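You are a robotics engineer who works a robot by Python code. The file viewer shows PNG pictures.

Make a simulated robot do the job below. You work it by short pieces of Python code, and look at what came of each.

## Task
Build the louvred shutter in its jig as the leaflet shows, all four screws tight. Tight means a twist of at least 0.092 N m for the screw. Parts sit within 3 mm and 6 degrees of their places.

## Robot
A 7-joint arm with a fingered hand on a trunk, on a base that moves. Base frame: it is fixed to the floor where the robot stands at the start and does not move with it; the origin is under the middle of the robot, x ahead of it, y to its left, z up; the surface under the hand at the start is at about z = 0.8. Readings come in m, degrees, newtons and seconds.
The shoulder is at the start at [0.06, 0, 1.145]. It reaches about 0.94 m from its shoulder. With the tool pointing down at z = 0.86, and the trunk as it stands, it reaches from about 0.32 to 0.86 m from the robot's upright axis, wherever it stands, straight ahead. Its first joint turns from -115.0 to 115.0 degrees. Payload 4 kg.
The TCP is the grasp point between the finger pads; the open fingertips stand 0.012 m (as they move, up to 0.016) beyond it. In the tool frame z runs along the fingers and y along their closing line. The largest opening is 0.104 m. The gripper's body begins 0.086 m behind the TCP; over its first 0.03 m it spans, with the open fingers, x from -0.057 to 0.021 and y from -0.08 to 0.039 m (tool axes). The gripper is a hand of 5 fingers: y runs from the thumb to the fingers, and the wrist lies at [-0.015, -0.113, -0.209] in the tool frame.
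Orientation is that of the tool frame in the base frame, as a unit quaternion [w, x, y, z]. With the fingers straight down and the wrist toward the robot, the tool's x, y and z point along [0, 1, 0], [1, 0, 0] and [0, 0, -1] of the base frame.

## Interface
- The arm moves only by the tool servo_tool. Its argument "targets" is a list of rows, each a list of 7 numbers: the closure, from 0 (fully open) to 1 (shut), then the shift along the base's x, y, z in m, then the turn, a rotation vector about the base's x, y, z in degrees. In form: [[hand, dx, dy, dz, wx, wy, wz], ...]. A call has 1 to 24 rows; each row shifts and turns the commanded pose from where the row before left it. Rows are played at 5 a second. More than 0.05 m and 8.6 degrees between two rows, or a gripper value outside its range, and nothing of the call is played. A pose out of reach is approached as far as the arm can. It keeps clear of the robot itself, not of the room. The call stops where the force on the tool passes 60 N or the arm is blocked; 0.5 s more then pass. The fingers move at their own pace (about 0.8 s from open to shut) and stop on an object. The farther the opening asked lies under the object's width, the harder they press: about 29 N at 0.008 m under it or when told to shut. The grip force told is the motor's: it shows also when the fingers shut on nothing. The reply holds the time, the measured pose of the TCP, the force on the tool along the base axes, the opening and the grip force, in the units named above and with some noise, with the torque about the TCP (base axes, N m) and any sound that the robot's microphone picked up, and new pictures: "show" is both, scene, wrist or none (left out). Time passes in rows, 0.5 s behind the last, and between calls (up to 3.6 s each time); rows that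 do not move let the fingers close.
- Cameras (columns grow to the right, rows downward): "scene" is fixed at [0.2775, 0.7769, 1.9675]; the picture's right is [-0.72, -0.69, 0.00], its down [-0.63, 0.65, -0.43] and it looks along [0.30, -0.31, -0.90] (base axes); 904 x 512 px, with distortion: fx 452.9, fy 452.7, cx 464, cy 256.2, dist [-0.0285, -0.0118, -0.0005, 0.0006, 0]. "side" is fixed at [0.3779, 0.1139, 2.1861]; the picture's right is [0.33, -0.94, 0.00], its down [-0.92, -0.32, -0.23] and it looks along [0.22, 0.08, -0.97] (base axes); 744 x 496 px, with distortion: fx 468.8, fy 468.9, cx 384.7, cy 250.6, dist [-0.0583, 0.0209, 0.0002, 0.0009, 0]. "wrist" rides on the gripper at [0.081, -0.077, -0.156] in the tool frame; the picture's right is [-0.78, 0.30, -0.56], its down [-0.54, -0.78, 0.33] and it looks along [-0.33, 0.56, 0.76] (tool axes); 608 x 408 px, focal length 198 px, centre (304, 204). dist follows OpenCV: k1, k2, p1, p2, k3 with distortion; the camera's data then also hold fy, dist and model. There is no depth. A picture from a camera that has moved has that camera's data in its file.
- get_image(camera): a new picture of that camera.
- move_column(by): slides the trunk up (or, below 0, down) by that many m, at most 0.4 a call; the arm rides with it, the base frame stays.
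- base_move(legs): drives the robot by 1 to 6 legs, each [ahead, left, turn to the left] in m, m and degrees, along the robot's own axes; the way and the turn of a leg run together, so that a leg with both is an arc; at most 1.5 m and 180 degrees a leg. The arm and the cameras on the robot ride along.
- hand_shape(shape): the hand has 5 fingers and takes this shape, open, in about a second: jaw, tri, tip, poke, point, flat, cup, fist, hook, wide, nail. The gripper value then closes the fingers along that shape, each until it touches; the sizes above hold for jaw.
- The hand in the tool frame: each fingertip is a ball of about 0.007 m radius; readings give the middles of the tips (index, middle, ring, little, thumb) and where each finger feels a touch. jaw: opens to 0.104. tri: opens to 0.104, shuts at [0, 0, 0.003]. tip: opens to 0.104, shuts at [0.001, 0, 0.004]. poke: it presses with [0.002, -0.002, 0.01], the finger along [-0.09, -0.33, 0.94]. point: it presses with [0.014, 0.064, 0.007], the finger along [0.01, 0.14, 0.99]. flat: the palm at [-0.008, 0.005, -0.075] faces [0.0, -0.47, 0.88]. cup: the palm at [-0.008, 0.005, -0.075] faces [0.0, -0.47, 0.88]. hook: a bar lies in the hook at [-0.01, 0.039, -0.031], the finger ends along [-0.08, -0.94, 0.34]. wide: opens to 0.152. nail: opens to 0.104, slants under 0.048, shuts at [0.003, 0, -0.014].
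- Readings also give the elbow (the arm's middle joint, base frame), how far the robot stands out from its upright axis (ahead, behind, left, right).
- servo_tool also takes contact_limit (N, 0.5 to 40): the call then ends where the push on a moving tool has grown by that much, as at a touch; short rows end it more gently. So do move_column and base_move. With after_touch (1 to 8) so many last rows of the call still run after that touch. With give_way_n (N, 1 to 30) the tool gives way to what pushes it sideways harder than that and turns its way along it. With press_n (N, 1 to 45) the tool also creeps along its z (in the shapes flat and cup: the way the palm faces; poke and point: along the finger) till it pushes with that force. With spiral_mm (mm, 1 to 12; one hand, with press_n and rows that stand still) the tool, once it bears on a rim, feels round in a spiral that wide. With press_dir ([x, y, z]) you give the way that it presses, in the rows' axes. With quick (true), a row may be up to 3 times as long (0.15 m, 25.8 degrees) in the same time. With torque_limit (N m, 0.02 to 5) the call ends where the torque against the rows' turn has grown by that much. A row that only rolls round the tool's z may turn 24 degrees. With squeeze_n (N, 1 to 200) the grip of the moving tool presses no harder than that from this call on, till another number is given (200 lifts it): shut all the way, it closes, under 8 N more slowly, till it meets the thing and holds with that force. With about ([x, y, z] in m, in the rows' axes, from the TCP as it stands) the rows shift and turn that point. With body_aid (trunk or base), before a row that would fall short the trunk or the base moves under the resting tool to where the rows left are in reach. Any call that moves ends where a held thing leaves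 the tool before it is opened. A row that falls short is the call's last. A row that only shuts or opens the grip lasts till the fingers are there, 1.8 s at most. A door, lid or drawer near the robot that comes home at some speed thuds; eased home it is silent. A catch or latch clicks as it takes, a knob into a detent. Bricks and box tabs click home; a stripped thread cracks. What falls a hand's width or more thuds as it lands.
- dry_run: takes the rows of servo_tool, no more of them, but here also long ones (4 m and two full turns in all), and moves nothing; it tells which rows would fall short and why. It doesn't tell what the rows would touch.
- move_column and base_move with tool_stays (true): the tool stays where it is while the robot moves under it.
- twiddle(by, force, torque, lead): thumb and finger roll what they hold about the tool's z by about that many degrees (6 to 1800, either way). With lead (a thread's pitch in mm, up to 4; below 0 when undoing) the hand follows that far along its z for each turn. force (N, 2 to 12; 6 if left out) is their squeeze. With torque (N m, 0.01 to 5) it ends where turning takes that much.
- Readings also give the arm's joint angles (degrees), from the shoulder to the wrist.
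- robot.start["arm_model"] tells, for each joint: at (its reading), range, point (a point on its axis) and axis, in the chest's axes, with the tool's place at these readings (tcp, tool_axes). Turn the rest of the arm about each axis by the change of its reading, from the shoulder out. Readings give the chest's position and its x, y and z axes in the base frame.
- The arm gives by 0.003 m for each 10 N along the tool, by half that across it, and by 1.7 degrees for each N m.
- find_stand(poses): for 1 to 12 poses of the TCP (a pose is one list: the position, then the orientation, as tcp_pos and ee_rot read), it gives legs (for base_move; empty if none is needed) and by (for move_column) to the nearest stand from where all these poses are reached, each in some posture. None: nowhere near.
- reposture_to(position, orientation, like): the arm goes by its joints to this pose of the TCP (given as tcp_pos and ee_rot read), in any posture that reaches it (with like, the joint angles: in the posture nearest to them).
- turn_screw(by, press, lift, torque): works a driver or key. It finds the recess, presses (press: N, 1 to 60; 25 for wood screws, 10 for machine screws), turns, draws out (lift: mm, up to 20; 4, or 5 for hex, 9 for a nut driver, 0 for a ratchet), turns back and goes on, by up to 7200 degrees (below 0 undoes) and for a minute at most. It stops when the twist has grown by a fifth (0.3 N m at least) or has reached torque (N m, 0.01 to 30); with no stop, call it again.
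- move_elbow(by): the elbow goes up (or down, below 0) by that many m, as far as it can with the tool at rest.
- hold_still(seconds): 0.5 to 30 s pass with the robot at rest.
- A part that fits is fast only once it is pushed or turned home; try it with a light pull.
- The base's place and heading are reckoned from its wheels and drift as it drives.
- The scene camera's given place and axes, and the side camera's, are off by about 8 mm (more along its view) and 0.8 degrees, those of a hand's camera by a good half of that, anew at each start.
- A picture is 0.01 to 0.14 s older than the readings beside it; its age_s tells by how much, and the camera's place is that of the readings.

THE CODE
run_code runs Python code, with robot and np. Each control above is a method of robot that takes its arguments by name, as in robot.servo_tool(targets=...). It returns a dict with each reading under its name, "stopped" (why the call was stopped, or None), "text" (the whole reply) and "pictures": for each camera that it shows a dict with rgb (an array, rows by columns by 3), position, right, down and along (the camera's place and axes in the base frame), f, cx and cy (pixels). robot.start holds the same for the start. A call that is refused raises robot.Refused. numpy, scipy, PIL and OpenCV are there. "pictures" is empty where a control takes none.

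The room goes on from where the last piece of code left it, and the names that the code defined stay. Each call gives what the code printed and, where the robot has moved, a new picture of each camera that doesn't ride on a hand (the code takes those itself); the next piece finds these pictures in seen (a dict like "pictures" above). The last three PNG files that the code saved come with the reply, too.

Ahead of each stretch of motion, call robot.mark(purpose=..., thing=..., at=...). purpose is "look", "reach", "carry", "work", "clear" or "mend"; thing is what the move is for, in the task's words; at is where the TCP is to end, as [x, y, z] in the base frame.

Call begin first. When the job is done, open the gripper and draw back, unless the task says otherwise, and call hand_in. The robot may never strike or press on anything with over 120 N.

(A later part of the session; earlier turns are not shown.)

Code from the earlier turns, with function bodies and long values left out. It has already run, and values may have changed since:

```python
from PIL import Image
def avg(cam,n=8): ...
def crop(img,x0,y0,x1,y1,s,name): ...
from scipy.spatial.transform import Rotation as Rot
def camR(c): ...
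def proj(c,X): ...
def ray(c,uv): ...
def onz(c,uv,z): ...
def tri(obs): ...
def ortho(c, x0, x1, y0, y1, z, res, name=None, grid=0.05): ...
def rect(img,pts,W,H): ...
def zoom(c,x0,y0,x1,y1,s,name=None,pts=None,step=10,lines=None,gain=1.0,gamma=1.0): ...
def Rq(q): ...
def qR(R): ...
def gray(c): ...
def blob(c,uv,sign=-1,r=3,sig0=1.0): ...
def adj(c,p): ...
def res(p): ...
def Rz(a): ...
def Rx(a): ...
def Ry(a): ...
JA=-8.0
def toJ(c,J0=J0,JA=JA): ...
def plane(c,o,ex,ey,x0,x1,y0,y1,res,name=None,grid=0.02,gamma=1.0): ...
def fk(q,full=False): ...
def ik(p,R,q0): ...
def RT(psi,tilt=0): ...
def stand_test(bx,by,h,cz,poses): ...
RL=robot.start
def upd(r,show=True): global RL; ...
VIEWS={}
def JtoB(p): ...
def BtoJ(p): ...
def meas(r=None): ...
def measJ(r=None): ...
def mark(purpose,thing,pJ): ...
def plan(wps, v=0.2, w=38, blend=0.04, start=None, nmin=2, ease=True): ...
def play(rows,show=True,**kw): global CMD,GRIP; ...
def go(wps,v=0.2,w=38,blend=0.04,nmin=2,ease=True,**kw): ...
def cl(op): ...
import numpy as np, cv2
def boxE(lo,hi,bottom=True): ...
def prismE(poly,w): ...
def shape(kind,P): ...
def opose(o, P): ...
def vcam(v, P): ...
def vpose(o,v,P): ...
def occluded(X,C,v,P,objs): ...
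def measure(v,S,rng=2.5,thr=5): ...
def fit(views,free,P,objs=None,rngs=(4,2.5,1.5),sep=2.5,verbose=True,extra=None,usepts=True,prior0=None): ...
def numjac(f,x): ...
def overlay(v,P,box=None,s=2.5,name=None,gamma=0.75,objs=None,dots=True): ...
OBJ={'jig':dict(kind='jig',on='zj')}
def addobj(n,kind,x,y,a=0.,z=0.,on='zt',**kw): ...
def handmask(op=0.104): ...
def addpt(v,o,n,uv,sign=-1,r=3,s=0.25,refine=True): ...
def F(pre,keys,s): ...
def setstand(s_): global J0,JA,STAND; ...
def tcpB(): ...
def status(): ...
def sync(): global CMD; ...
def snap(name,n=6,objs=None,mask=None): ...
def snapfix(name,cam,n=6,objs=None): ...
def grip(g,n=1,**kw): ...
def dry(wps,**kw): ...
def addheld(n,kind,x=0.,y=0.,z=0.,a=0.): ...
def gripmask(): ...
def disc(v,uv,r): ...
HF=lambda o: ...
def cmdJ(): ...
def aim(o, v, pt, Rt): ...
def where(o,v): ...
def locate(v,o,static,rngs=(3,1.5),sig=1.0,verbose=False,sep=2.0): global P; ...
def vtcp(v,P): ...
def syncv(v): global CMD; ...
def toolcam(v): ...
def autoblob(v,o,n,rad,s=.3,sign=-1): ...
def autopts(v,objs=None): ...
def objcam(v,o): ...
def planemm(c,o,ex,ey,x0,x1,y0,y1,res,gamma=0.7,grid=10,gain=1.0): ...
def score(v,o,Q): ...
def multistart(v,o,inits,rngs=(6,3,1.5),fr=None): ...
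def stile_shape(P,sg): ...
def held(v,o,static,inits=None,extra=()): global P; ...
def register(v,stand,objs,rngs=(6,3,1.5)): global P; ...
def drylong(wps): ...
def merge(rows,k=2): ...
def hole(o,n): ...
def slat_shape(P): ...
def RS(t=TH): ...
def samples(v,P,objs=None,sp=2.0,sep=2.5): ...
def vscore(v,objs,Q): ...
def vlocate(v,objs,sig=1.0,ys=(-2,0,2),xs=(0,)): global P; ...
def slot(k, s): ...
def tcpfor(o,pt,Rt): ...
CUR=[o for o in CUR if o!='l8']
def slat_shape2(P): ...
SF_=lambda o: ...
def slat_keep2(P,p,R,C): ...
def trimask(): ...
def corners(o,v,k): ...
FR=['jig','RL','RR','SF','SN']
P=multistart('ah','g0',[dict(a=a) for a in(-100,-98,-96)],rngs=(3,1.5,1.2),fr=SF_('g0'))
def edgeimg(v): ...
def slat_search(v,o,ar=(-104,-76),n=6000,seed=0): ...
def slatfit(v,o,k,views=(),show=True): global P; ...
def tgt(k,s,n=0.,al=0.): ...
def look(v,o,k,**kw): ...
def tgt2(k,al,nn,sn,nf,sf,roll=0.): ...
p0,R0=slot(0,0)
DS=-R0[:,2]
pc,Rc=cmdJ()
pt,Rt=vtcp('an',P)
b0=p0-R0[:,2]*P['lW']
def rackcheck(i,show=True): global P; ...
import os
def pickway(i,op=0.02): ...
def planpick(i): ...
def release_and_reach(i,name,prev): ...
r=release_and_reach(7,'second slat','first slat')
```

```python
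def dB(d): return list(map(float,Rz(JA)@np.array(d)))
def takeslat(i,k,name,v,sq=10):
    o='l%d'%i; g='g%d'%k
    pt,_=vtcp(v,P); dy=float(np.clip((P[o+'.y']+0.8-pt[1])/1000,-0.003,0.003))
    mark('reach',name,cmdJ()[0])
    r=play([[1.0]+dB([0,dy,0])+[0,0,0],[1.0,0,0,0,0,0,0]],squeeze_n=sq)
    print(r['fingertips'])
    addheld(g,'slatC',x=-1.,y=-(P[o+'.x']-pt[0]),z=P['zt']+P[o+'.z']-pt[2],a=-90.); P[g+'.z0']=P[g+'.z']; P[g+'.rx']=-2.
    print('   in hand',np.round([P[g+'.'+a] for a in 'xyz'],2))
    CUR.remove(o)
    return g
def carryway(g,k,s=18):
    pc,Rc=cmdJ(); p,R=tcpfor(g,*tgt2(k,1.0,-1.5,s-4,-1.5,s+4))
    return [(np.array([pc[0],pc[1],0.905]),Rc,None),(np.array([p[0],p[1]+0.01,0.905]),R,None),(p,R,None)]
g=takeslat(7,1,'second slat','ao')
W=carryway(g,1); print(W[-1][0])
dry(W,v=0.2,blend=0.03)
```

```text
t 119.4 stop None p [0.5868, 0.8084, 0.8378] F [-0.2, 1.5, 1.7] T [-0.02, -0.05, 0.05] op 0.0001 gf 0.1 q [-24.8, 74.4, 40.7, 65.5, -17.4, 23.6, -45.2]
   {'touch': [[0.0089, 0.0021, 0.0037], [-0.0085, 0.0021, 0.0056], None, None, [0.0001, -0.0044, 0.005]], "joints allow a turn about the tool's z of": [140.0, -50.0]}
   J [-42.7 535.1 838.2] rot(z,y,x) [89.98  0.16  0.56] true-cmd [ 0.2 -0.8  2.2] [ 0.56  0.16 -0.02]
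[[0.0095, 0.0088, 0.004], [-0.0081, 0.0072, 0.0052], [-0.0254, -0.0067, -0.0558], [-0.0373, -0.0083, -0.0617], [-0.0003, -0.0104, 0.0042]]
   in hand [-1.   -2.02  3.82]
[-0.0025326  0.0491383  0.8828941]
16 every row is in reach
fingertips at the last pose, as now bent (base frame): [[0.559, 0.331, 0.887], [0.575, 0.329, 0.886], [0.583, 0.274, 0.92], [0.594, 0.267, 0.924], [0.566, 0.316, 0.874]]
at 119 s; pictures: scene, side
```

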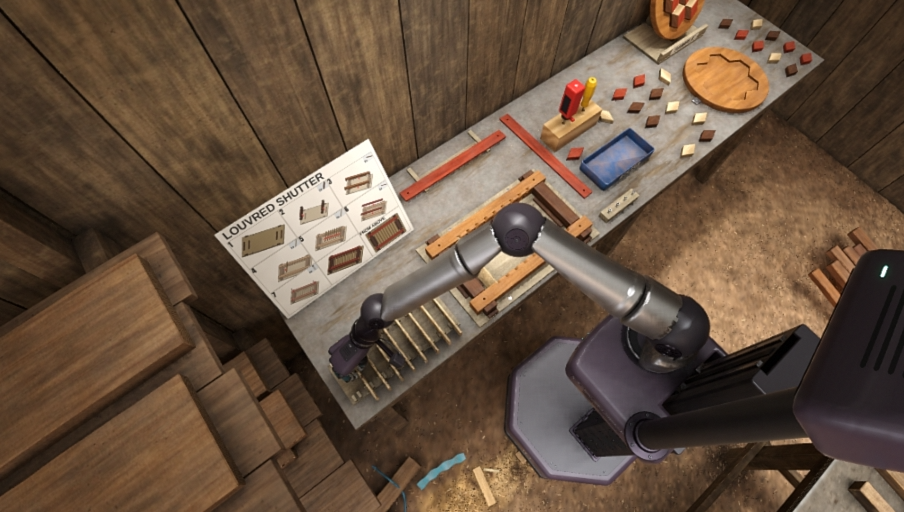

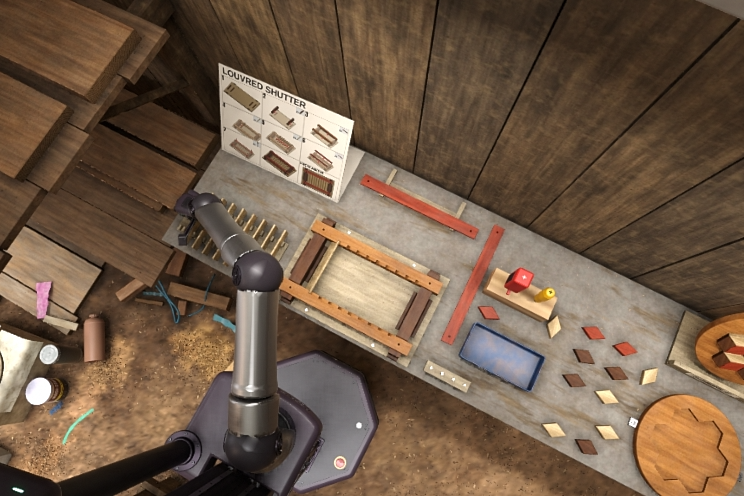

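```python
print(RL['text'])
r=robot.get_image(camera='wrist'); print(r['text'])
snap('ap',objs=CUR+['g1'],mask=trimask())
zoom(VIEWS['ap'],200,160,400,300,5,'a.png',gamma=0.7);
```

```text
time: 119.4
tcp_pos: [0.5868, 0.8084, 0.8378]
ee_rot: [-0.001, 0.063, 0.998, 0.005]
ft_force: [-0.2, 1.5, 1.7]
torque: [-0.02, -0.05, 0.05]
opening: 0.0001
grasp_force: 0.1
shape: tri
fingertips: [[0.0095, 0.0088, 0.004], [-0.0081, 0.0072, 0.0052], [-0.0254, -0.0067, -0.0558], [-0.0373, -0.0083, -0.0617], [-0.0003, -0.0104, 0.0042]]
touch: [[0.0089, 0.0021, 0.0037], [-0.0085, 0.0021, 0.0056], -, -, [0.0001, -0.0044, 0.005]]
joint angles: [-24.8, 74.4, 40.7, 65.5, -17.4, 23.6, -45.2]
elbow: [0.4509, 0.4278, 1.2412]
joints allow a turn about the tool's z of: [140.0, -50.0]
trunk travel left (down, up): [-0.727, 0.263]
robot x, y, heading: [0.0746, 0.3339, -7.2]
stands out: [0.525, 0.276, 0.581, 0.276]
chest position: [0.0746, 0.338, 1.1467]
chest axes: [[0.9919, -0.1268, -0.0017], [0.1268, 0.9919, -0.002], [0.0019, 0.0018, 1.0]]
taken
at 119 s; pictures: a.png
```

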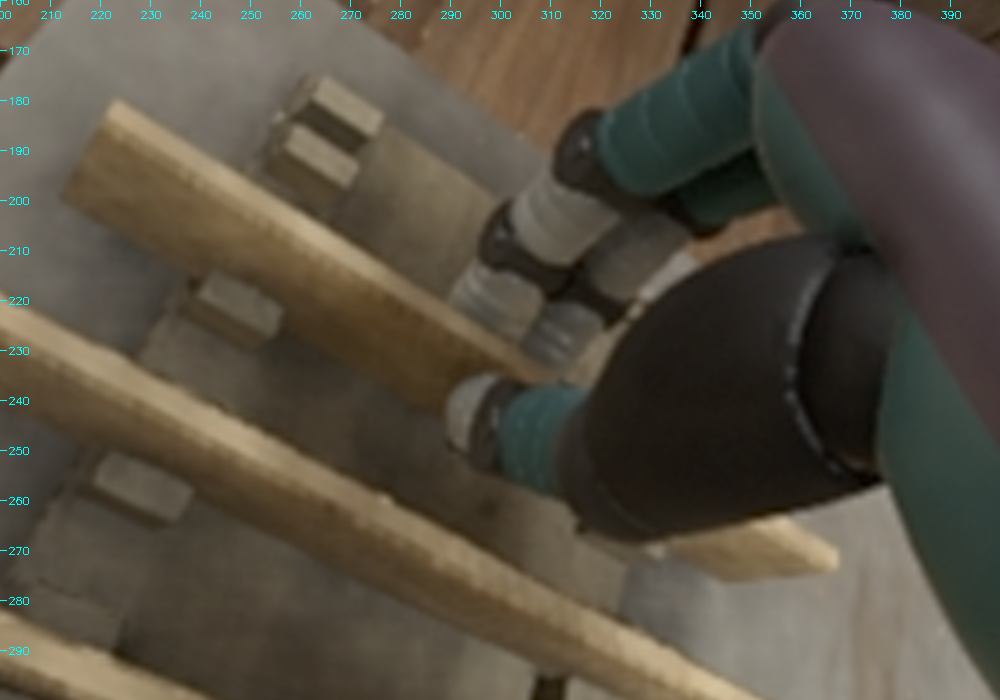

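```python
r=upd(robot.hold_still(seconds=0.5)); print(r['fingertips'])
```

```text
t 119.9 stop None p [0.5868, 0.8083, 0.8375] F [0.1, 0.2, 0.1] T [0.02, 0.01, 0.02] op 0.0001 gf 9.6 q [-24.8, 74.4, 40.7, 65.5, -17.4, 23.6, -45.2]
   {'mean force': [-0.36, 0.29, 1.1], 'touch': [[0.0078, 0.0029, 0.0035], [-0.0085, 0.0035, 0.0054], None, None, [-0.0002, -0.0026, 0.0041]]}
[[0.0082, 0.0081, 0.004], [-0.0081, 0.007, 0.0054], [-0.0249, -0.0075, -0.0571], [-0.0364, -0.0085, -0.0645], [0.0005, -0.009, 0.0046]]
at 120 s; pictures: scene, side
```

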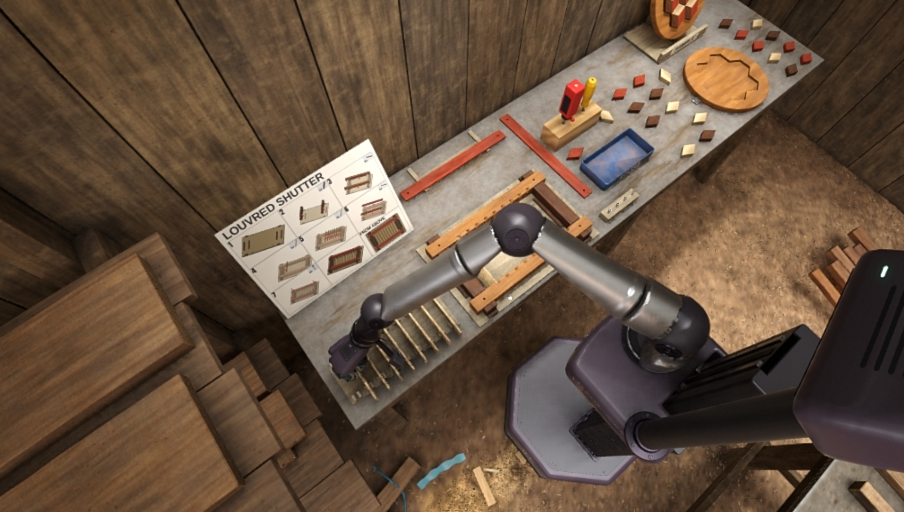

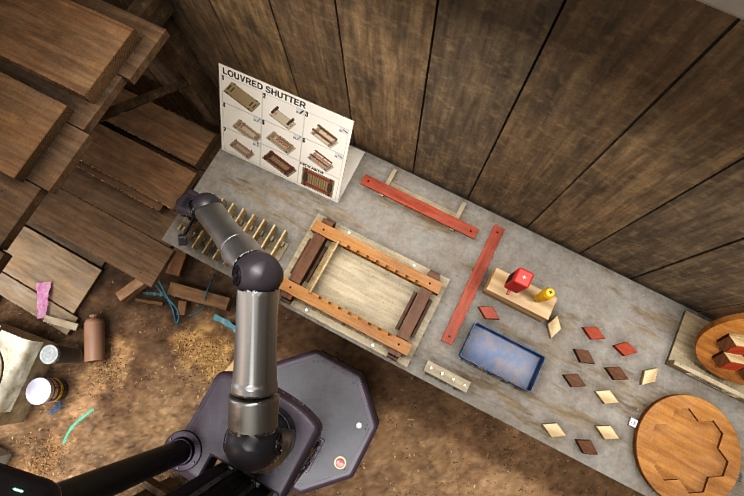

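```python
W=carryway('g1',1)
mark('carry','second slat',W[-1][0])
r=go(W,v=0.2,blend=0.03); print(r['fingertips'])
look('aq','g1',1)
overlay('aq',P,(150,130,420,330),4,'a.png',objs=['g1','SF','SN','RL'])
```

```text
t 124.5 stop None p [0.5672, 0.3197, 0.8845] F [0.1, 0.6, 0.1] T [-0.01, -0.03, -0.02] op 0.0001 gf 10.4 q [67.7, 105.1, 74.1, 86.8, -17.2, 63.1, -105.0]
   {'touch': [[0.0088, 0.0028, 0.004], [-0.0092, 0.0024, 0.0036], None, None, [-0.0006, -0.004, 0.004]], "joints allow a turn about the tool's z of": [140.0, -110.0]}
   J [ -2.4  47.  883.8] rot(z,y,x) [89.66 -2.34 43.59] true-cmd [ 0.1 -2.1  0.9] [ 0.09  0.49 -0.05]
[[0.0089, 0.0079, 0.0045], [-0.0094, 0.0063, 0.004], [-0.0248, -0.0052, -0.0667], [-0.037, -0.0059, -0.0704], [0.0005, -0.009, 0.0046]]
   view off [-0.17  0.86 -1.02  0.05 -0.03  0.13]
{'aq': (139, 0.14)}
g1.x=-0.67(0.47)  g1.y=-2.60(0.35)  g1.z=3.72(0.76)  g1.a=-94.92(0.34)  g1.rx=-0.48(0.51)  g1.ry=0.12(0.66)
   lower corners vs slot mouths: along 0.84 | near n 7.04 s 15.69 | far n -8.72 s 21.51 | yaw -5.11 pitch -2.06 roll 1.67
at 125 s; pictures: scene, side, a.png
```

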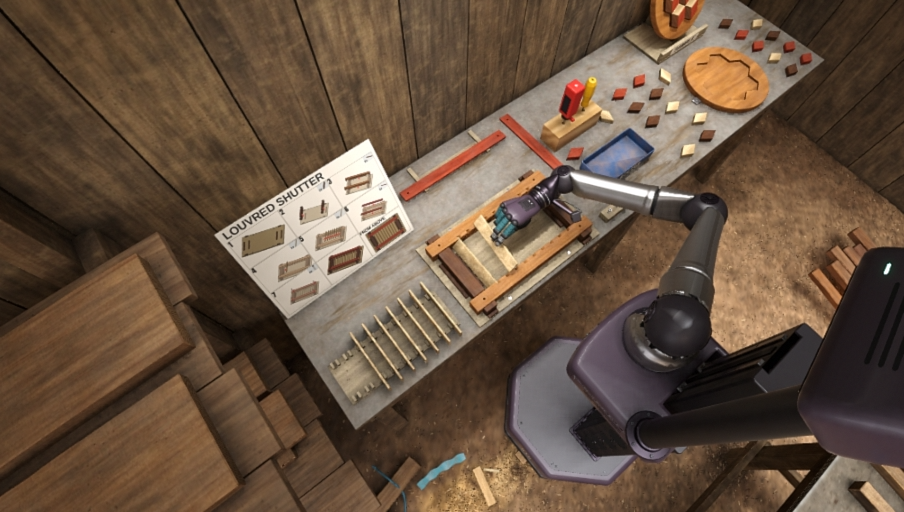

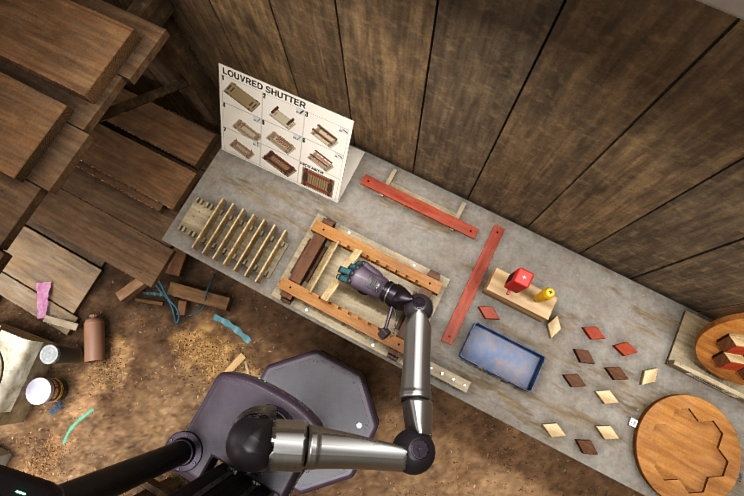

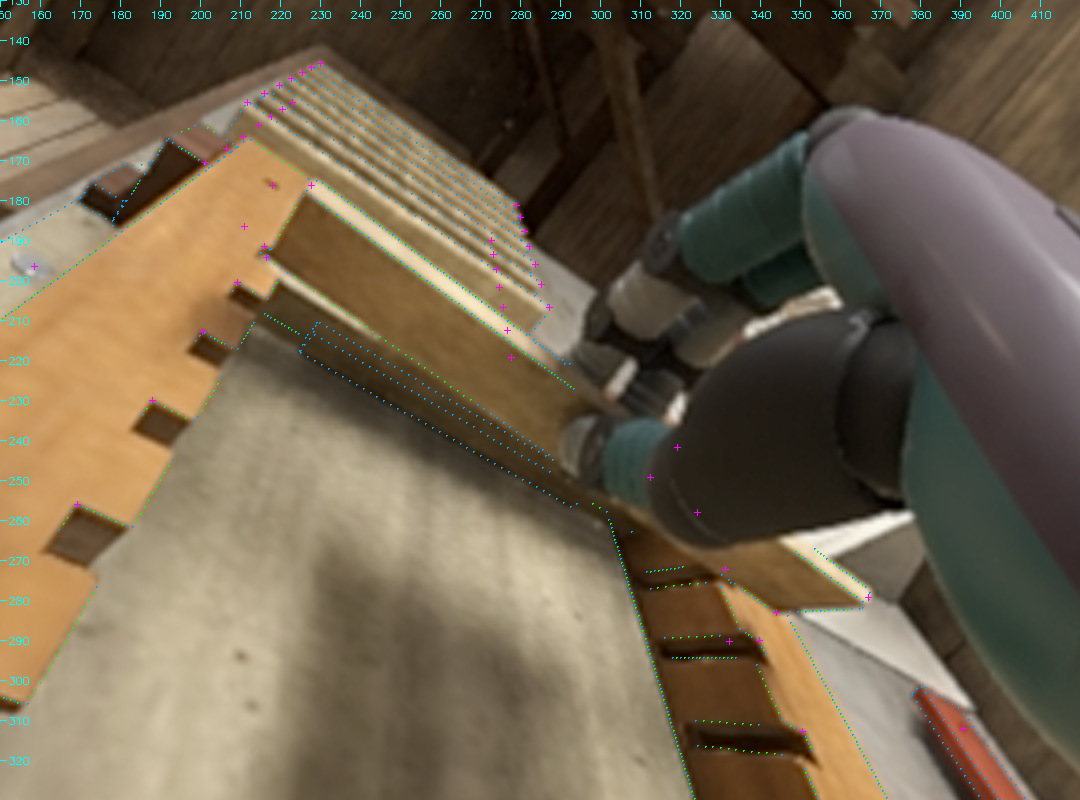

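```python
def placed(k):
    p,R=slot(k,-40.6); e=Rot.from_matrix(R).as_euler('ZYX',degrees=True); n='s%d'%k
    addobj(n,'slatC',p[0],p[1],a=e[0],z=p[2]-P['zt']); P[n+'.rx']=e[2]
    q,Q=opose(n,P); assert np.abs(q-p).max()<0.01 and np.abs(Q-R).max()<1e-3,(q,p,Q,R)
    if n not in CUR: CUR.append(n)
placed(0)
def lower(g,k,v,name):
    syncv(v)
    w=aim(g,v,*tgt2(k,1.2,-1.5,4,-1.5,11))
    mark('carry',name,w[0])
    r=go([(*w,None)],v=0.04,w=15); print(r['fingertips'])
lower('g1',1,'aq','second slat')
look('ar','g1',1)
overlay('ar',P,(150,130,420,330),4,'a.png',objs=['g1','SF','SN','RL','s0'])
```

```text
seen-cmd [-0.43 -0.98  0.04] [0.14 0.46 0.08]
t 125.8 stop None p [0.5671, 0.3277, 0.8766] F [0.6, 0.2, -0.2] T [0.02, 0.0, 0.02] op 0.0001 gf 10.3 q [65.6, 105.7, 74.9, 85.6, -20.0, 65.1, -107.5]
   {'touch': [[0.0091, 0.0036, 0.0039], [-0.0089, 0.0008, 0.0034], None, None, [-0.0011, -0.004, 0.0039]], "joints allow a turn about the tool's z of": [150.0, -100.0]}
   J [ -2.6  54.7 875.8] rot(z,y,x) [94.88 -2.42 42.18] true-cmd [ 0.2 -0.9  1.2] [0.18 0.03 0.02]
[[0.008, 0.0082, 0.004], [-0.0094, 0.0063, 0.004], [-0.0248, -0.0052, -0.0667], [-0.037, -0.0059, -0.0704], [-0.0014, -0.0087, 0.0034]]
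   view off [-0.61  1.31 -0.59  0.05  0.03  0.17]
{'ar': (153, 0.09)}
g1.x=-0.69(0.48)  g1.y=-2.62(0.32)  g1.z=3.70(0.78)  g1.a=-95.01(0.35)  g1.rx=-1.62(0.46)  g1.ry=0.07(0.68)
   lower corners vs slot mouths: along 0.25 | near n -1.14 s 4.22 | far n -1.12 s 10.87 | yaw -0.03 pitch -2.18 roll -0.91
at 126 s; pictures: scene, side, a.png
```

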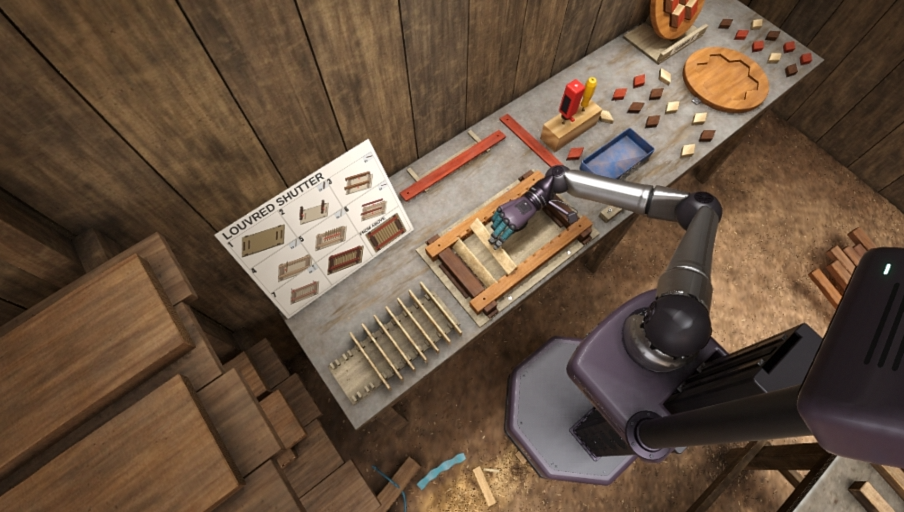

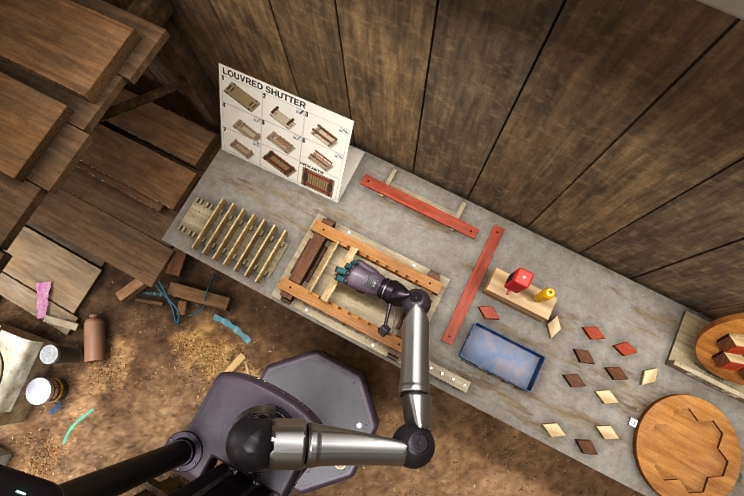

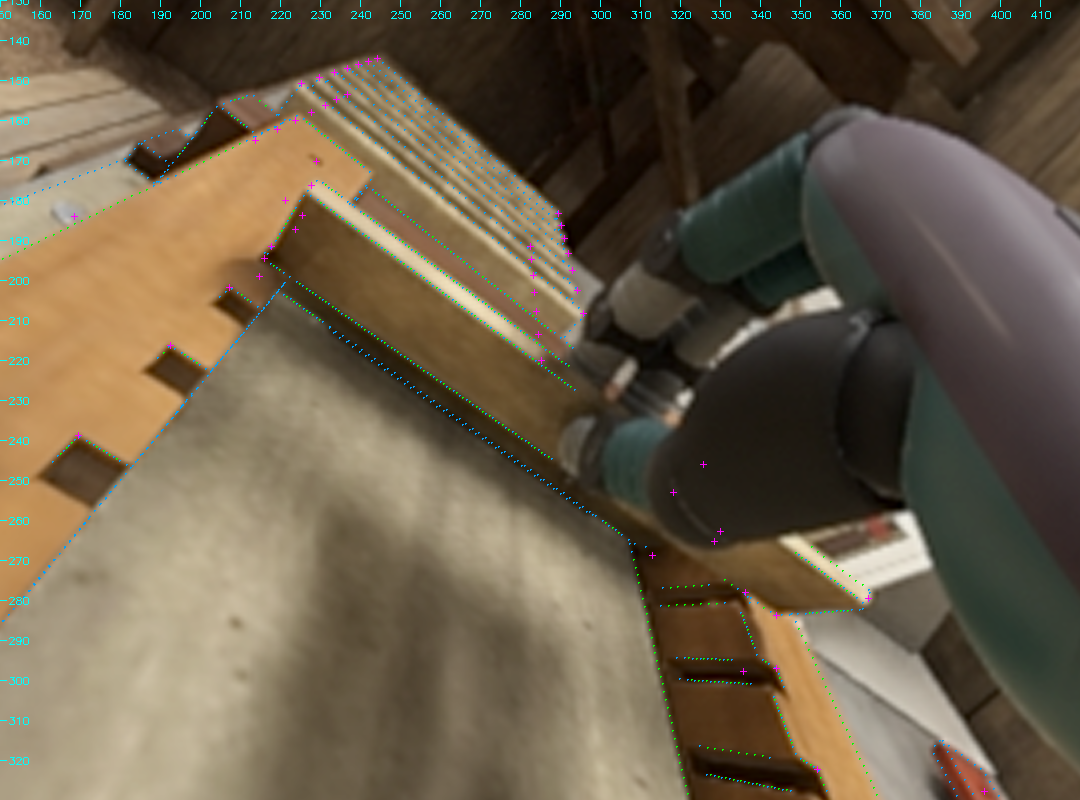

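```python
def insert(g,k,v,name,send=-43.5,pre=False,lim=7):
    syncv(v)
    W=([tgt2(k,1.2,-1.5,4,-1.5,11)] if pre else [])+[tgt2(k,1.0,-1.2,-5,-1.2,4),tgt2(k,-2.0,-0.8,-6.5,-1.2,2.5),tgt2(k,-1.8,-0.3,-11,-0.5,-8),tgt2(k,-0.5,0,-20,0,-20)]
    if send<-20.5: W.append(tgt2(k,-0.3,0,send,0,send))
    W=[(*aim(g,v,*w),None) for w in W]
    mark('carry',name,W[-1][0])
    n=len(W)-(1 if send<-20.5 else 0)
    rows=plan(W[:n],v=0.016,w=8,blend=0.001,ease=False)
    if n<len(W): rows+=plan(W[n:],v=0.025,ease=False,start=(JtoB(W[n-1][0]),Rz(JA)@W[n-1][1]))
    print('   rows',len(rows))
    return play(rows,contact_limit=lim)
def depth(v,g,k):
    snap(v,objs=CUR+[g],mask=trimask()); locate(v,None,FR)
    p0,R0=slot(k,0); pt,Rt=vtcp(v,P); b0=p0-R0[:,2]*P['lW']; q=R0.T@(pt-b0); print('   tcp in slot frame',np.round(q,2),'lower edge s',round(q[2]+P[g+'.z']-P['lW'],1))
    overlay(v,P,(150,130,420,330),4,'a.png',objs=[g,'SF','SN','RL'])
r=insert('g1',1,'ar','second slat')
depth('as','g1',1)
rackcheck(6,False)
```

```text
seen-cmd [-0.91  0.68  0.7 ] [0.23 0.05 0.19]
   rows 15
t 129.1 stop stopped in row 14: the force on the tool changed by as much as was asked; the commanded pose now lies on the row's line, as far along as the tool got p [0.5701, 0.352, 0.851] F [-2.5, 0.0, -1.2] T [-0.05, 0.04, 0.0] op 0.0001 gf 10.1 q [62.1, 108.5, 73.5, 83.1, -20.2, 64.3, -109.0]
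   {'touch': [[0.0093, 0.0033, 0.0033], [-0.0107, 0.0016, 0.0041], None, None, [-0.0021, -0.0052, 0.0039]], "joints allow a turn about the tool's z of": [360.0, -100.0], 'stopped in row 14': "the force on the tool changed by as much as was asked; the commanded pose now lies on the row's line, as far along as the tool got"}
   J [ -0.9  80.4 849.4] rot(z,y,x) [95.09 -0.59 42.89] true-cmd [ 0.5 -0.5 -1.6] [-0.04  0.12  0.02]
   view off [-0.4   0.44 -0.96  0.11  0.01  0.28]
   tcp in slot frame [-2.18  1.11  3.25] lower edge s -29.1
   rack l6 [-42.9  499.92   0.  ] -> [-42.58 500.36  -0.  ]
at 129 s; pictures: scene, side, a.png
```

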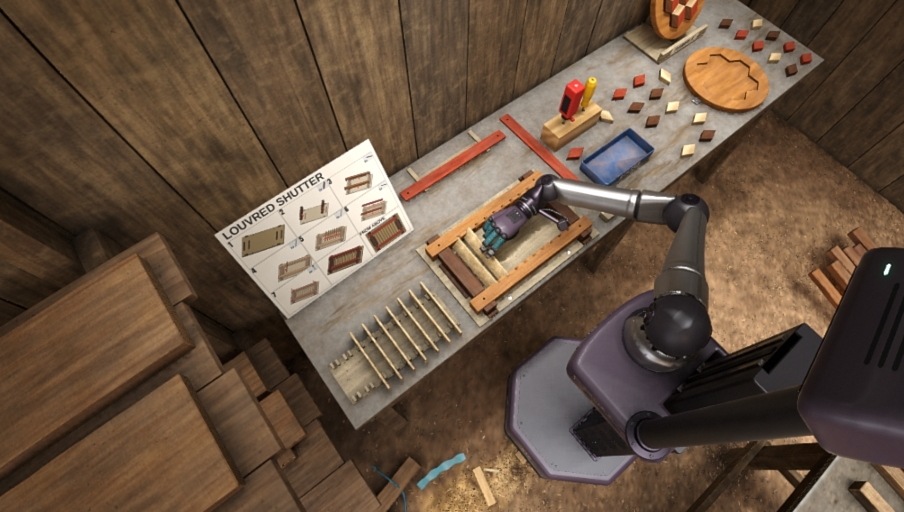

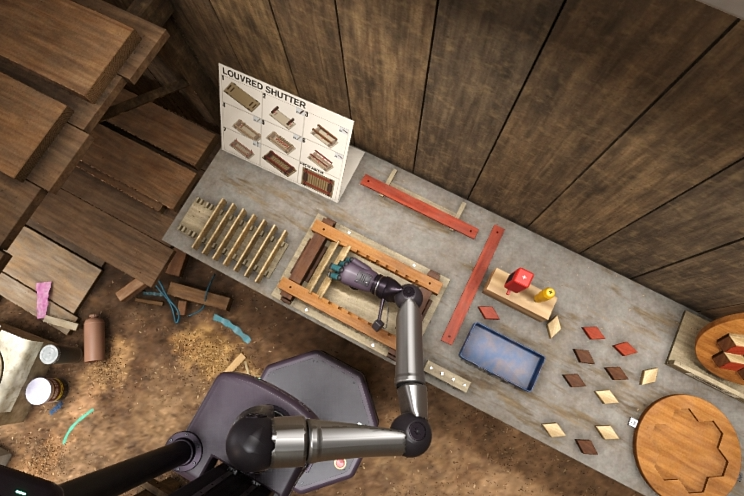

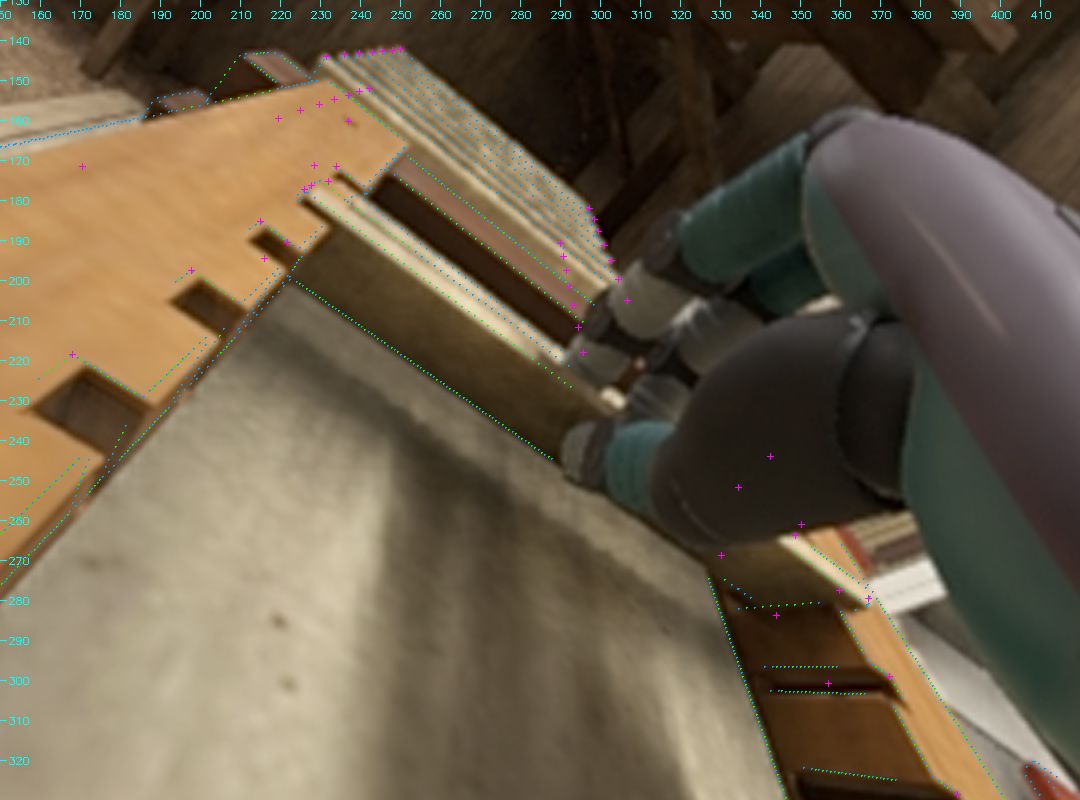

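```python
v='as'
print(RL['text'])
locate(v,None,FR,rngs=(6,4,2.5,1.5),verbose=True)
print(vcam(v,P)['position'],vtcp(v,P)[0])
overlay(v,P,(0,100,500,408),2.5,'a.png',objs=['g1','SF','SN','RL','jig'])
a=snapfix('_s','scene',n=6); b=snapfix('_d','side',n=6)
Image.fromarray(np.hstack([zoom(a,420,160,620,330,4),zoom(b,270,205,450,375,4)])).save('b.png')
```

```text
time: 129.1
tcp_pos: [0.5701, 0.352, 0.851]
ee_rot: [0.045, 0.019, 0.93, 0.363]
ft_force: [-2.5, 0.0, -1.2]
torque: [-0.05, 0.04, 0.0]
opening: 0.0001
grasp_force: 10.1
shape: tri
fingertips: [[0.008, 0.0082, 0.004], [-0.0114, 0.0046, 0.0036], [-0.0248, -0.0052, -0.0667], [-0.037, -0.0059, -0.0704], [-0.0019, -0.01, 0.0036]]
touch: [[0.0093, 0.0033, 0.0033], [-0.0107, 0.0016, 0.0041], -, -, [-0.0021, -0.0052, 0.0039]]
joint angles: [62.1, 108.5, 73.5, 83.1, -20.2, 64.3, -109.0]
elbow: [0.2492, 0.0161, 1.0367]
joints allow a turn about the tool's z of: [360.0, -100.0]
trunk travel left (down, up): [-0.727, 0.263]
robot x, y, heading: [0.0746, 0.3339, -7.2]
stands out: [0.565, 0.276, 0.276, 0.366]
chest position: [0.074, 0.335, 1.1453]
chest axes: [[0.9919, -0.1267, -0.0013], [0.1267, 0.9919, 0.0005], [0.0012, -0.0006, 1.0]]
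stopped in row 14: the force on the tool changed by as much as was asked; the commanded pose now lies on the row's line, as far along as the tool got
{'as': (729, 0.27)}
vas.x=-2.29(0.05)  vas.y=0.09(0.09)  vas.z=-0.45(0.11)  vas.rx=0.02(0.04)  vas.ry=-0.06(0.03)  vas.rz=0.09(0.03)
   view off [-2.29  0.09 -0.45  0.02 -0.06  0.09]
[-75.23519657 -90.6455612  901.58030518] [ -3.446192    80.62335286 849.13117767]
at 129 s; pictures: a.png, b.png
```

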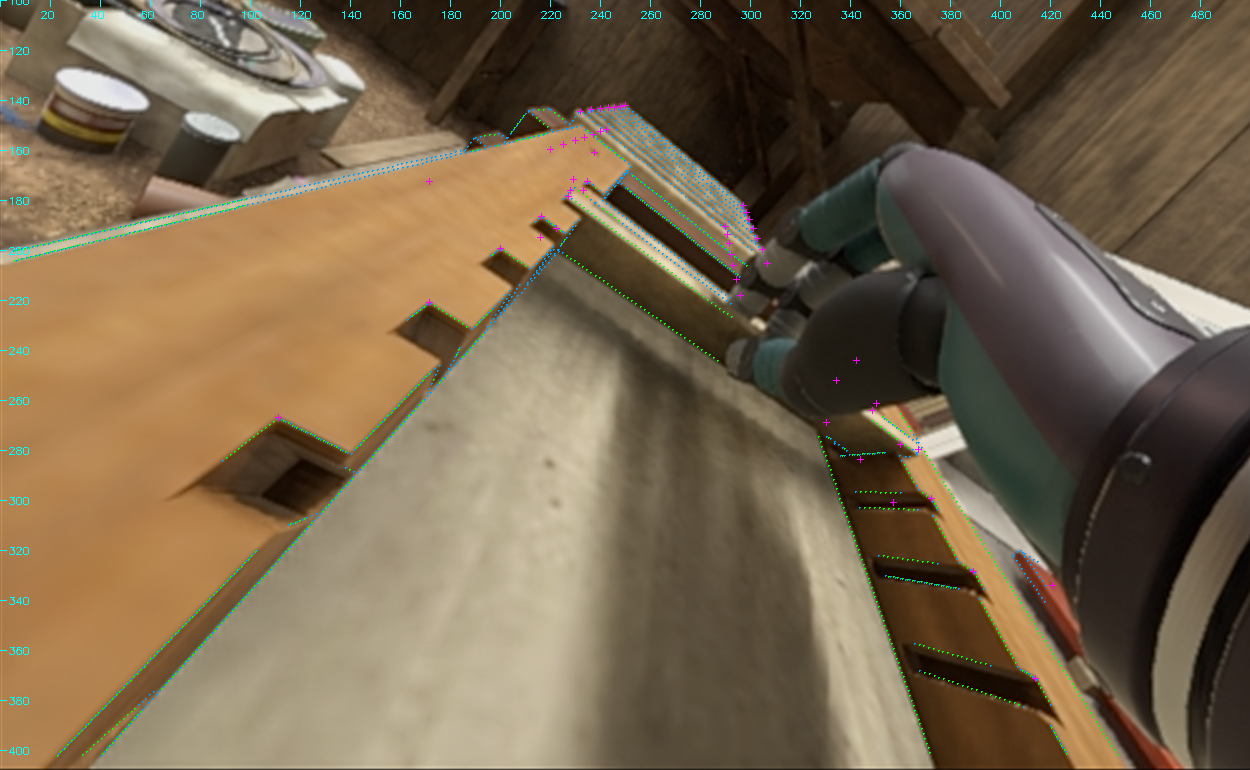

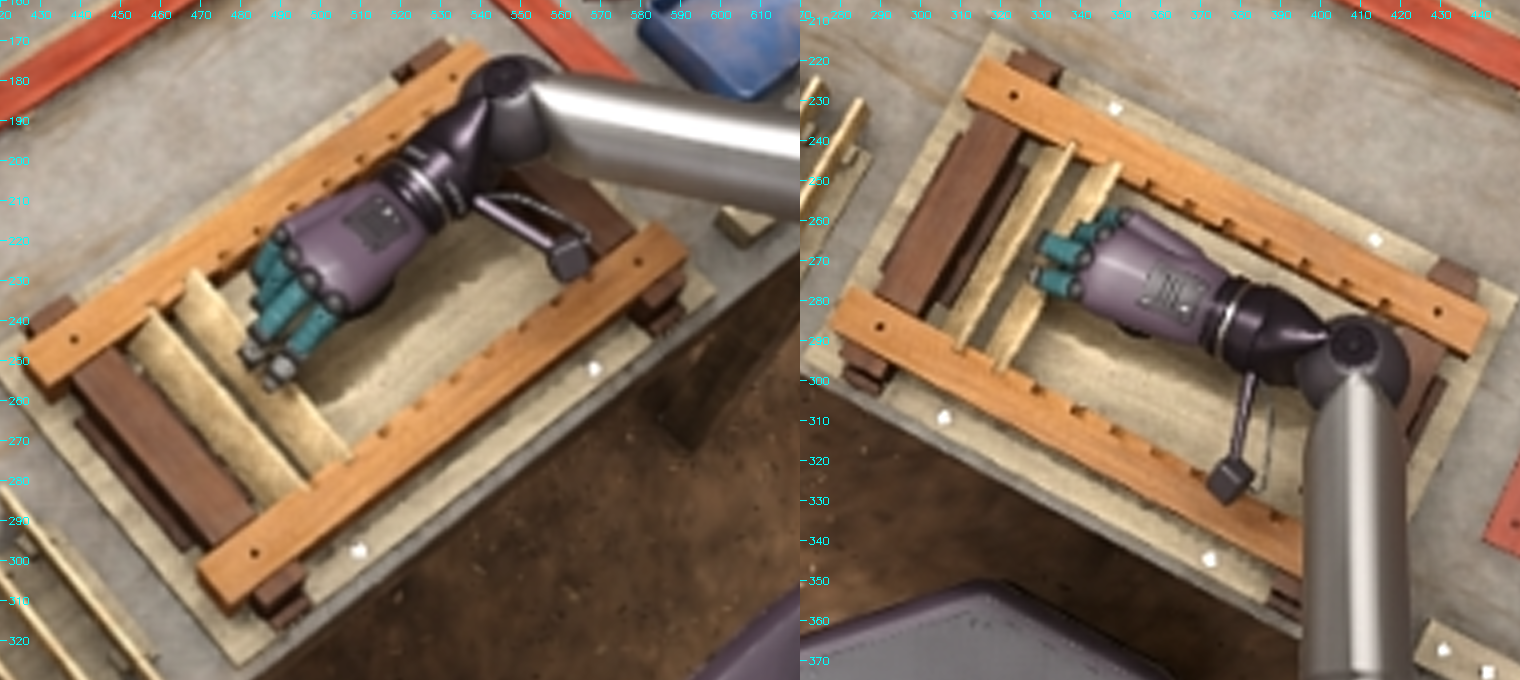

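```python
def look(v,o,k,**kw):
    snap(v,objs=CUR+[o],mask=trimask()); locate(v,None,FR,rngs=(6,4,2.5,1.5)); return slatfit(v,o,k,**kw)
def depth(v,g,k):
    snap(v,objs=CUR+[g],mask=trimask()); locate(v,None,FR,rngs=(6,4,2.5,1.5))
    p0,R0=slot(k,0); pt,Rt=vtcp(v,P); b0=p0-R0[:,2]*P['lW']; q=R0.T@(pt-b0); s=q[2]+P[g+'.z']-P['lW']; print('   tcp in slot frame',np.round(q,2),'lower edge s',round(s,1))
    overlay(v,P,(150,130,420,330),4,'a.png',objs=[g,'SF','SN','RL']); return s
pc,Rc=cmdJ()
mark('carry','second slat',pc+DS*0.012)
r=go([(pc+DS*0.016,Rc,None)],v=0.02,ease=False,contact_limit=6)
depth('at','g1',1)
```

```text
t 130.7 stop stopped in row 4: the force on the tool changed by as much as was asked; the commanded pose now lies on the row's line, as far along as the tool got p [0.5715, 0.3608, 0.8418] F [-1.1, -1.8, -0.2] T [-0.05, 0.05, 0.01] op 0.0001 gf 9.9 q [61.1, 109.5, 73.1, 82.3, -20.2, 63.9, -109.4]
   {'touch': [[0.009, 0.0021, 0.0025], [-0.0107, 0.0014, 0.0043], None, None, [-0.0027, -0.005, 0.0037]], "joints allow a turn about the tool's z of": [360.0, -100.0], 'stopped in row 4': "the force on the tool changed by as much as was asked; the commanded pose now lies on the row's line, as far along as the tool got"}
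   J [ -1.5  88.  843.4] rot(z,y,x) [94.81 -0.35 43.28] true-cmd [-0.3 -1.7  1.6] [-0.06 -0.07  0.01]
   view off [-0.99  0.12 -2.56 -0.03 -0.01  0.11]
   tcp in slot frame [-2.82  1.   -7.37] lower edge s -39.7
at 131 s; pictures: scene, side, a.png
```

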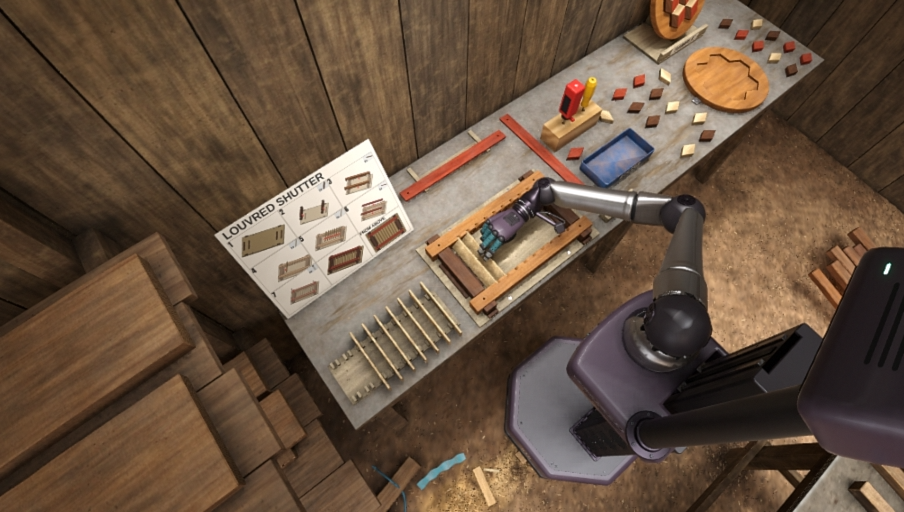

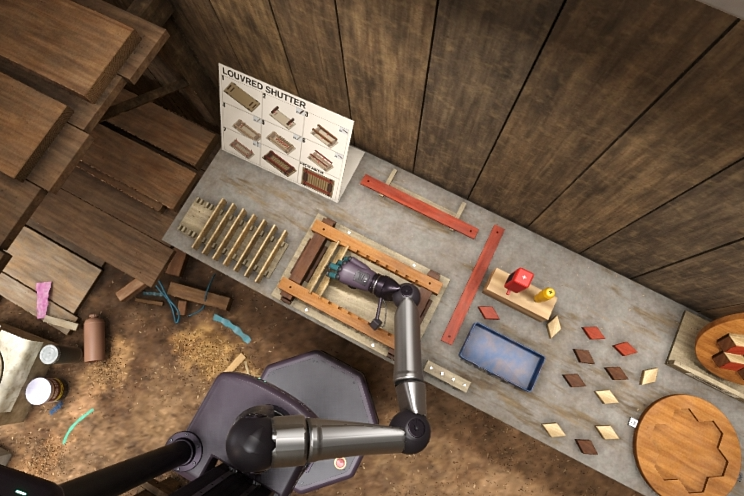

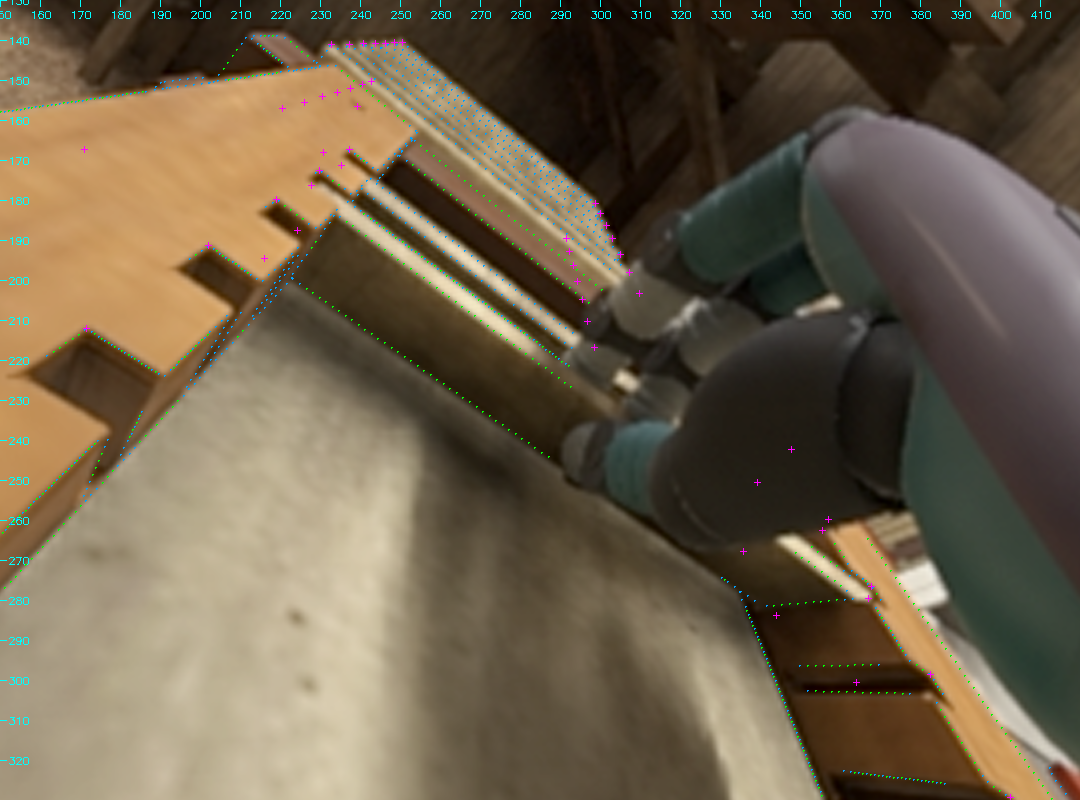

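```python
NAMES=['first','second','third','fourth','fifth','sixth','seventh','eighth','ninth']
def takeslat(i,k,name,v,sq=10):
    o='l%d'%i; g='g%d'%k
    pt,_=vtcp(v,P); dy=float(np.clip((P[o+'.y']+0.8-pt[1])/1000,-0.003,0.003))
    mark('reach',name,cmdJ()[0])
    r=play([[1.0]+dB([0,dy,0])+[0,0,0],[1.0,0,0,0,0,0,0],[1.0,0,0,0,0,0,0]],squeeze_n=sq)
    print(r['fingertips'])
    addheld(g,'slatC',x=-.7,y=-(P[o+'.x']-pt[0]),z=P['zt']+P[o+'.z']-pt[2],a=-93.); P[g+'.z0']=P[g+'.z']; P[g+'.rx']=-1.
    print('   in hand',np.round([P[g+'.'+a] for a in 'xyz'],2))
    CUR.remove(o)
    assert sum(t is not None for t in r['touch'])>=3
    return g
def fetch(k,vprev):
    i=8-k; name=NAMES[k]+' slat'
    if vprev: syncv(vprev)
    r=release_and_reach(i,name,NAMES[k-1]+' slat'); assert not r['stopped']
    placed(k-1)
    v='p%d'%k; snap(v,objs=CUR,mask=trimask()); vlocate(v,['l%d'%j for j in range(max(0,i-3),i+1)])
    pt=vtcp(v,P)[0]; print('   tcp',np.round(pt,1),'slat y',P['l%d.y'%i])
    assert abs(pt[1]-P['l%d.y'%i])<4.5 and abs(pt[2]-836.5)<2.5
    g=takeslat(i,k,name,v)
    W=carryway(g,k,s=16); mark('carry',name,W[-1][0])
    r=go(W,v=0.2,blend=0.03); print(r['fingertips']); assert not r['stopped']
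    v='q%d'%k; out=look(v,g,k)
    overlay(v,P,(150,130,420,330),4,'a.png',objs=[g,'SF','SN','RL'])
    return out
fetch(2,'at')
```

```text
seen-cmd [-1.61 -1.51 -1.04] [-0.09 -0.08  0.11]
t 136.8 stop None p [0.583, 0.7731, 0.8369] F [0.3, 0.4, -0.5] T [-0.01, 0.01, -0.01] op 0.0177 gf 0.0 q [-20.1, 72.2, 41.4, 72.1, -19.0, 21.5, -45.7]
   {"joints allow a turn about the tool's z of": [160.0, -70.0]}
   J [-42.8 499.8 836.7] rot(z,y,x) [90.15 -0.1  -0.12] true-cmd [ 0.1 -0.6  0.7] [-0.12 -0.1   0.15]
   view off [-0.58  1.85  0.32  0.02 -0.    0.04] 331
   tcp [-43.4 501.8 837. ] slat y 499.92
t 138.0 stop None p [0.5833, 0.7737, 0.837] F [0.3, 1.0, -0.2] T [0.01, -0.01, -0.07] op 0.0 gf 9.8 q [-20.0, 72.2, 41.4, 72.3, -18.9, 21.3, -45.7]
   {'mean force': [0.09, 0.56, 0.59], 'touch': [[0.0088, -0.0002, 0.0046], [-0.0092, 0.0001, 0.0033], None, None, [-0.0002, -0.0055, 0.0033]], "joints allow a turn about the tool's z of": [160.0, -70.0]}
   J [-41.  499.  836.9] rot(z,y,x) [90.07 -0.19  0.06] true-cmd [ 1.9 -0.3  0.9] [ 0.06 -0.19  0.07]
[[0.0092, 0.0039, 0.0053], [-0.0085, 0.0067, 0.0032], [-0.0243, -0.0062, -0.0579], [-0.0354, -0.0077, -0.0644], [0.0005, -0.0096, 0.0026]]
   in hand [-0.7  -0.49  3.91]
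t 142.4 stop None p [0.5651, 0.2901, 0.881] F [0.6, 0.0, -0.4] T [0.03, 0.02, 0.01] op 0.0 gf 9.6 q [68.3, 104.5, 74.6, 83.0, -18.4, 68.8, -108.2]
   {'touch': [[0.0081, -0.001, 0.0041], [-0.0097, 0.0025, 0.0025], None, None, [-0.0001, -0.0057, 0.003]], "joints allow a turn about the tool's z of": [140.0, -100.0]}
   J [  0.3  17.2 881.2] rot(z,y,x) [93.03 -2.97 42.29] true-cmd [ 1.3 -1.   0.1] [-0.23 -0.25 -0.18]
[[0.0093, 0.0035, 0.003], [-0.0091, 0.0063, 0.004], [-0.0252, -0.0044, -0.0663], [-0.0379, -0.0056, -0.0706], [0.0005, -0.0096, 0.0026]]
   view off [-1.07 -0.64 -0.76 -0.01 -0.03  0.1 ]
{'q2': (93, 0.14)}
g2.x=-1.21(0.43)  g2.y=-1.20(0.41)  g2.z=3.53(0.90)  g2.a=-80.98(0.36)  g2.rx=-3.93(0.52)  g2.ry=1.76(1.07)
   lower corners vs slot mouths: along 1.28 | near n -24.12 s 14.33 | far n 12.79 s 18.04 | yaw 12.07 pitch -1.98 roll -3.45
at 142 s; pictures: scene, side, a.png
```

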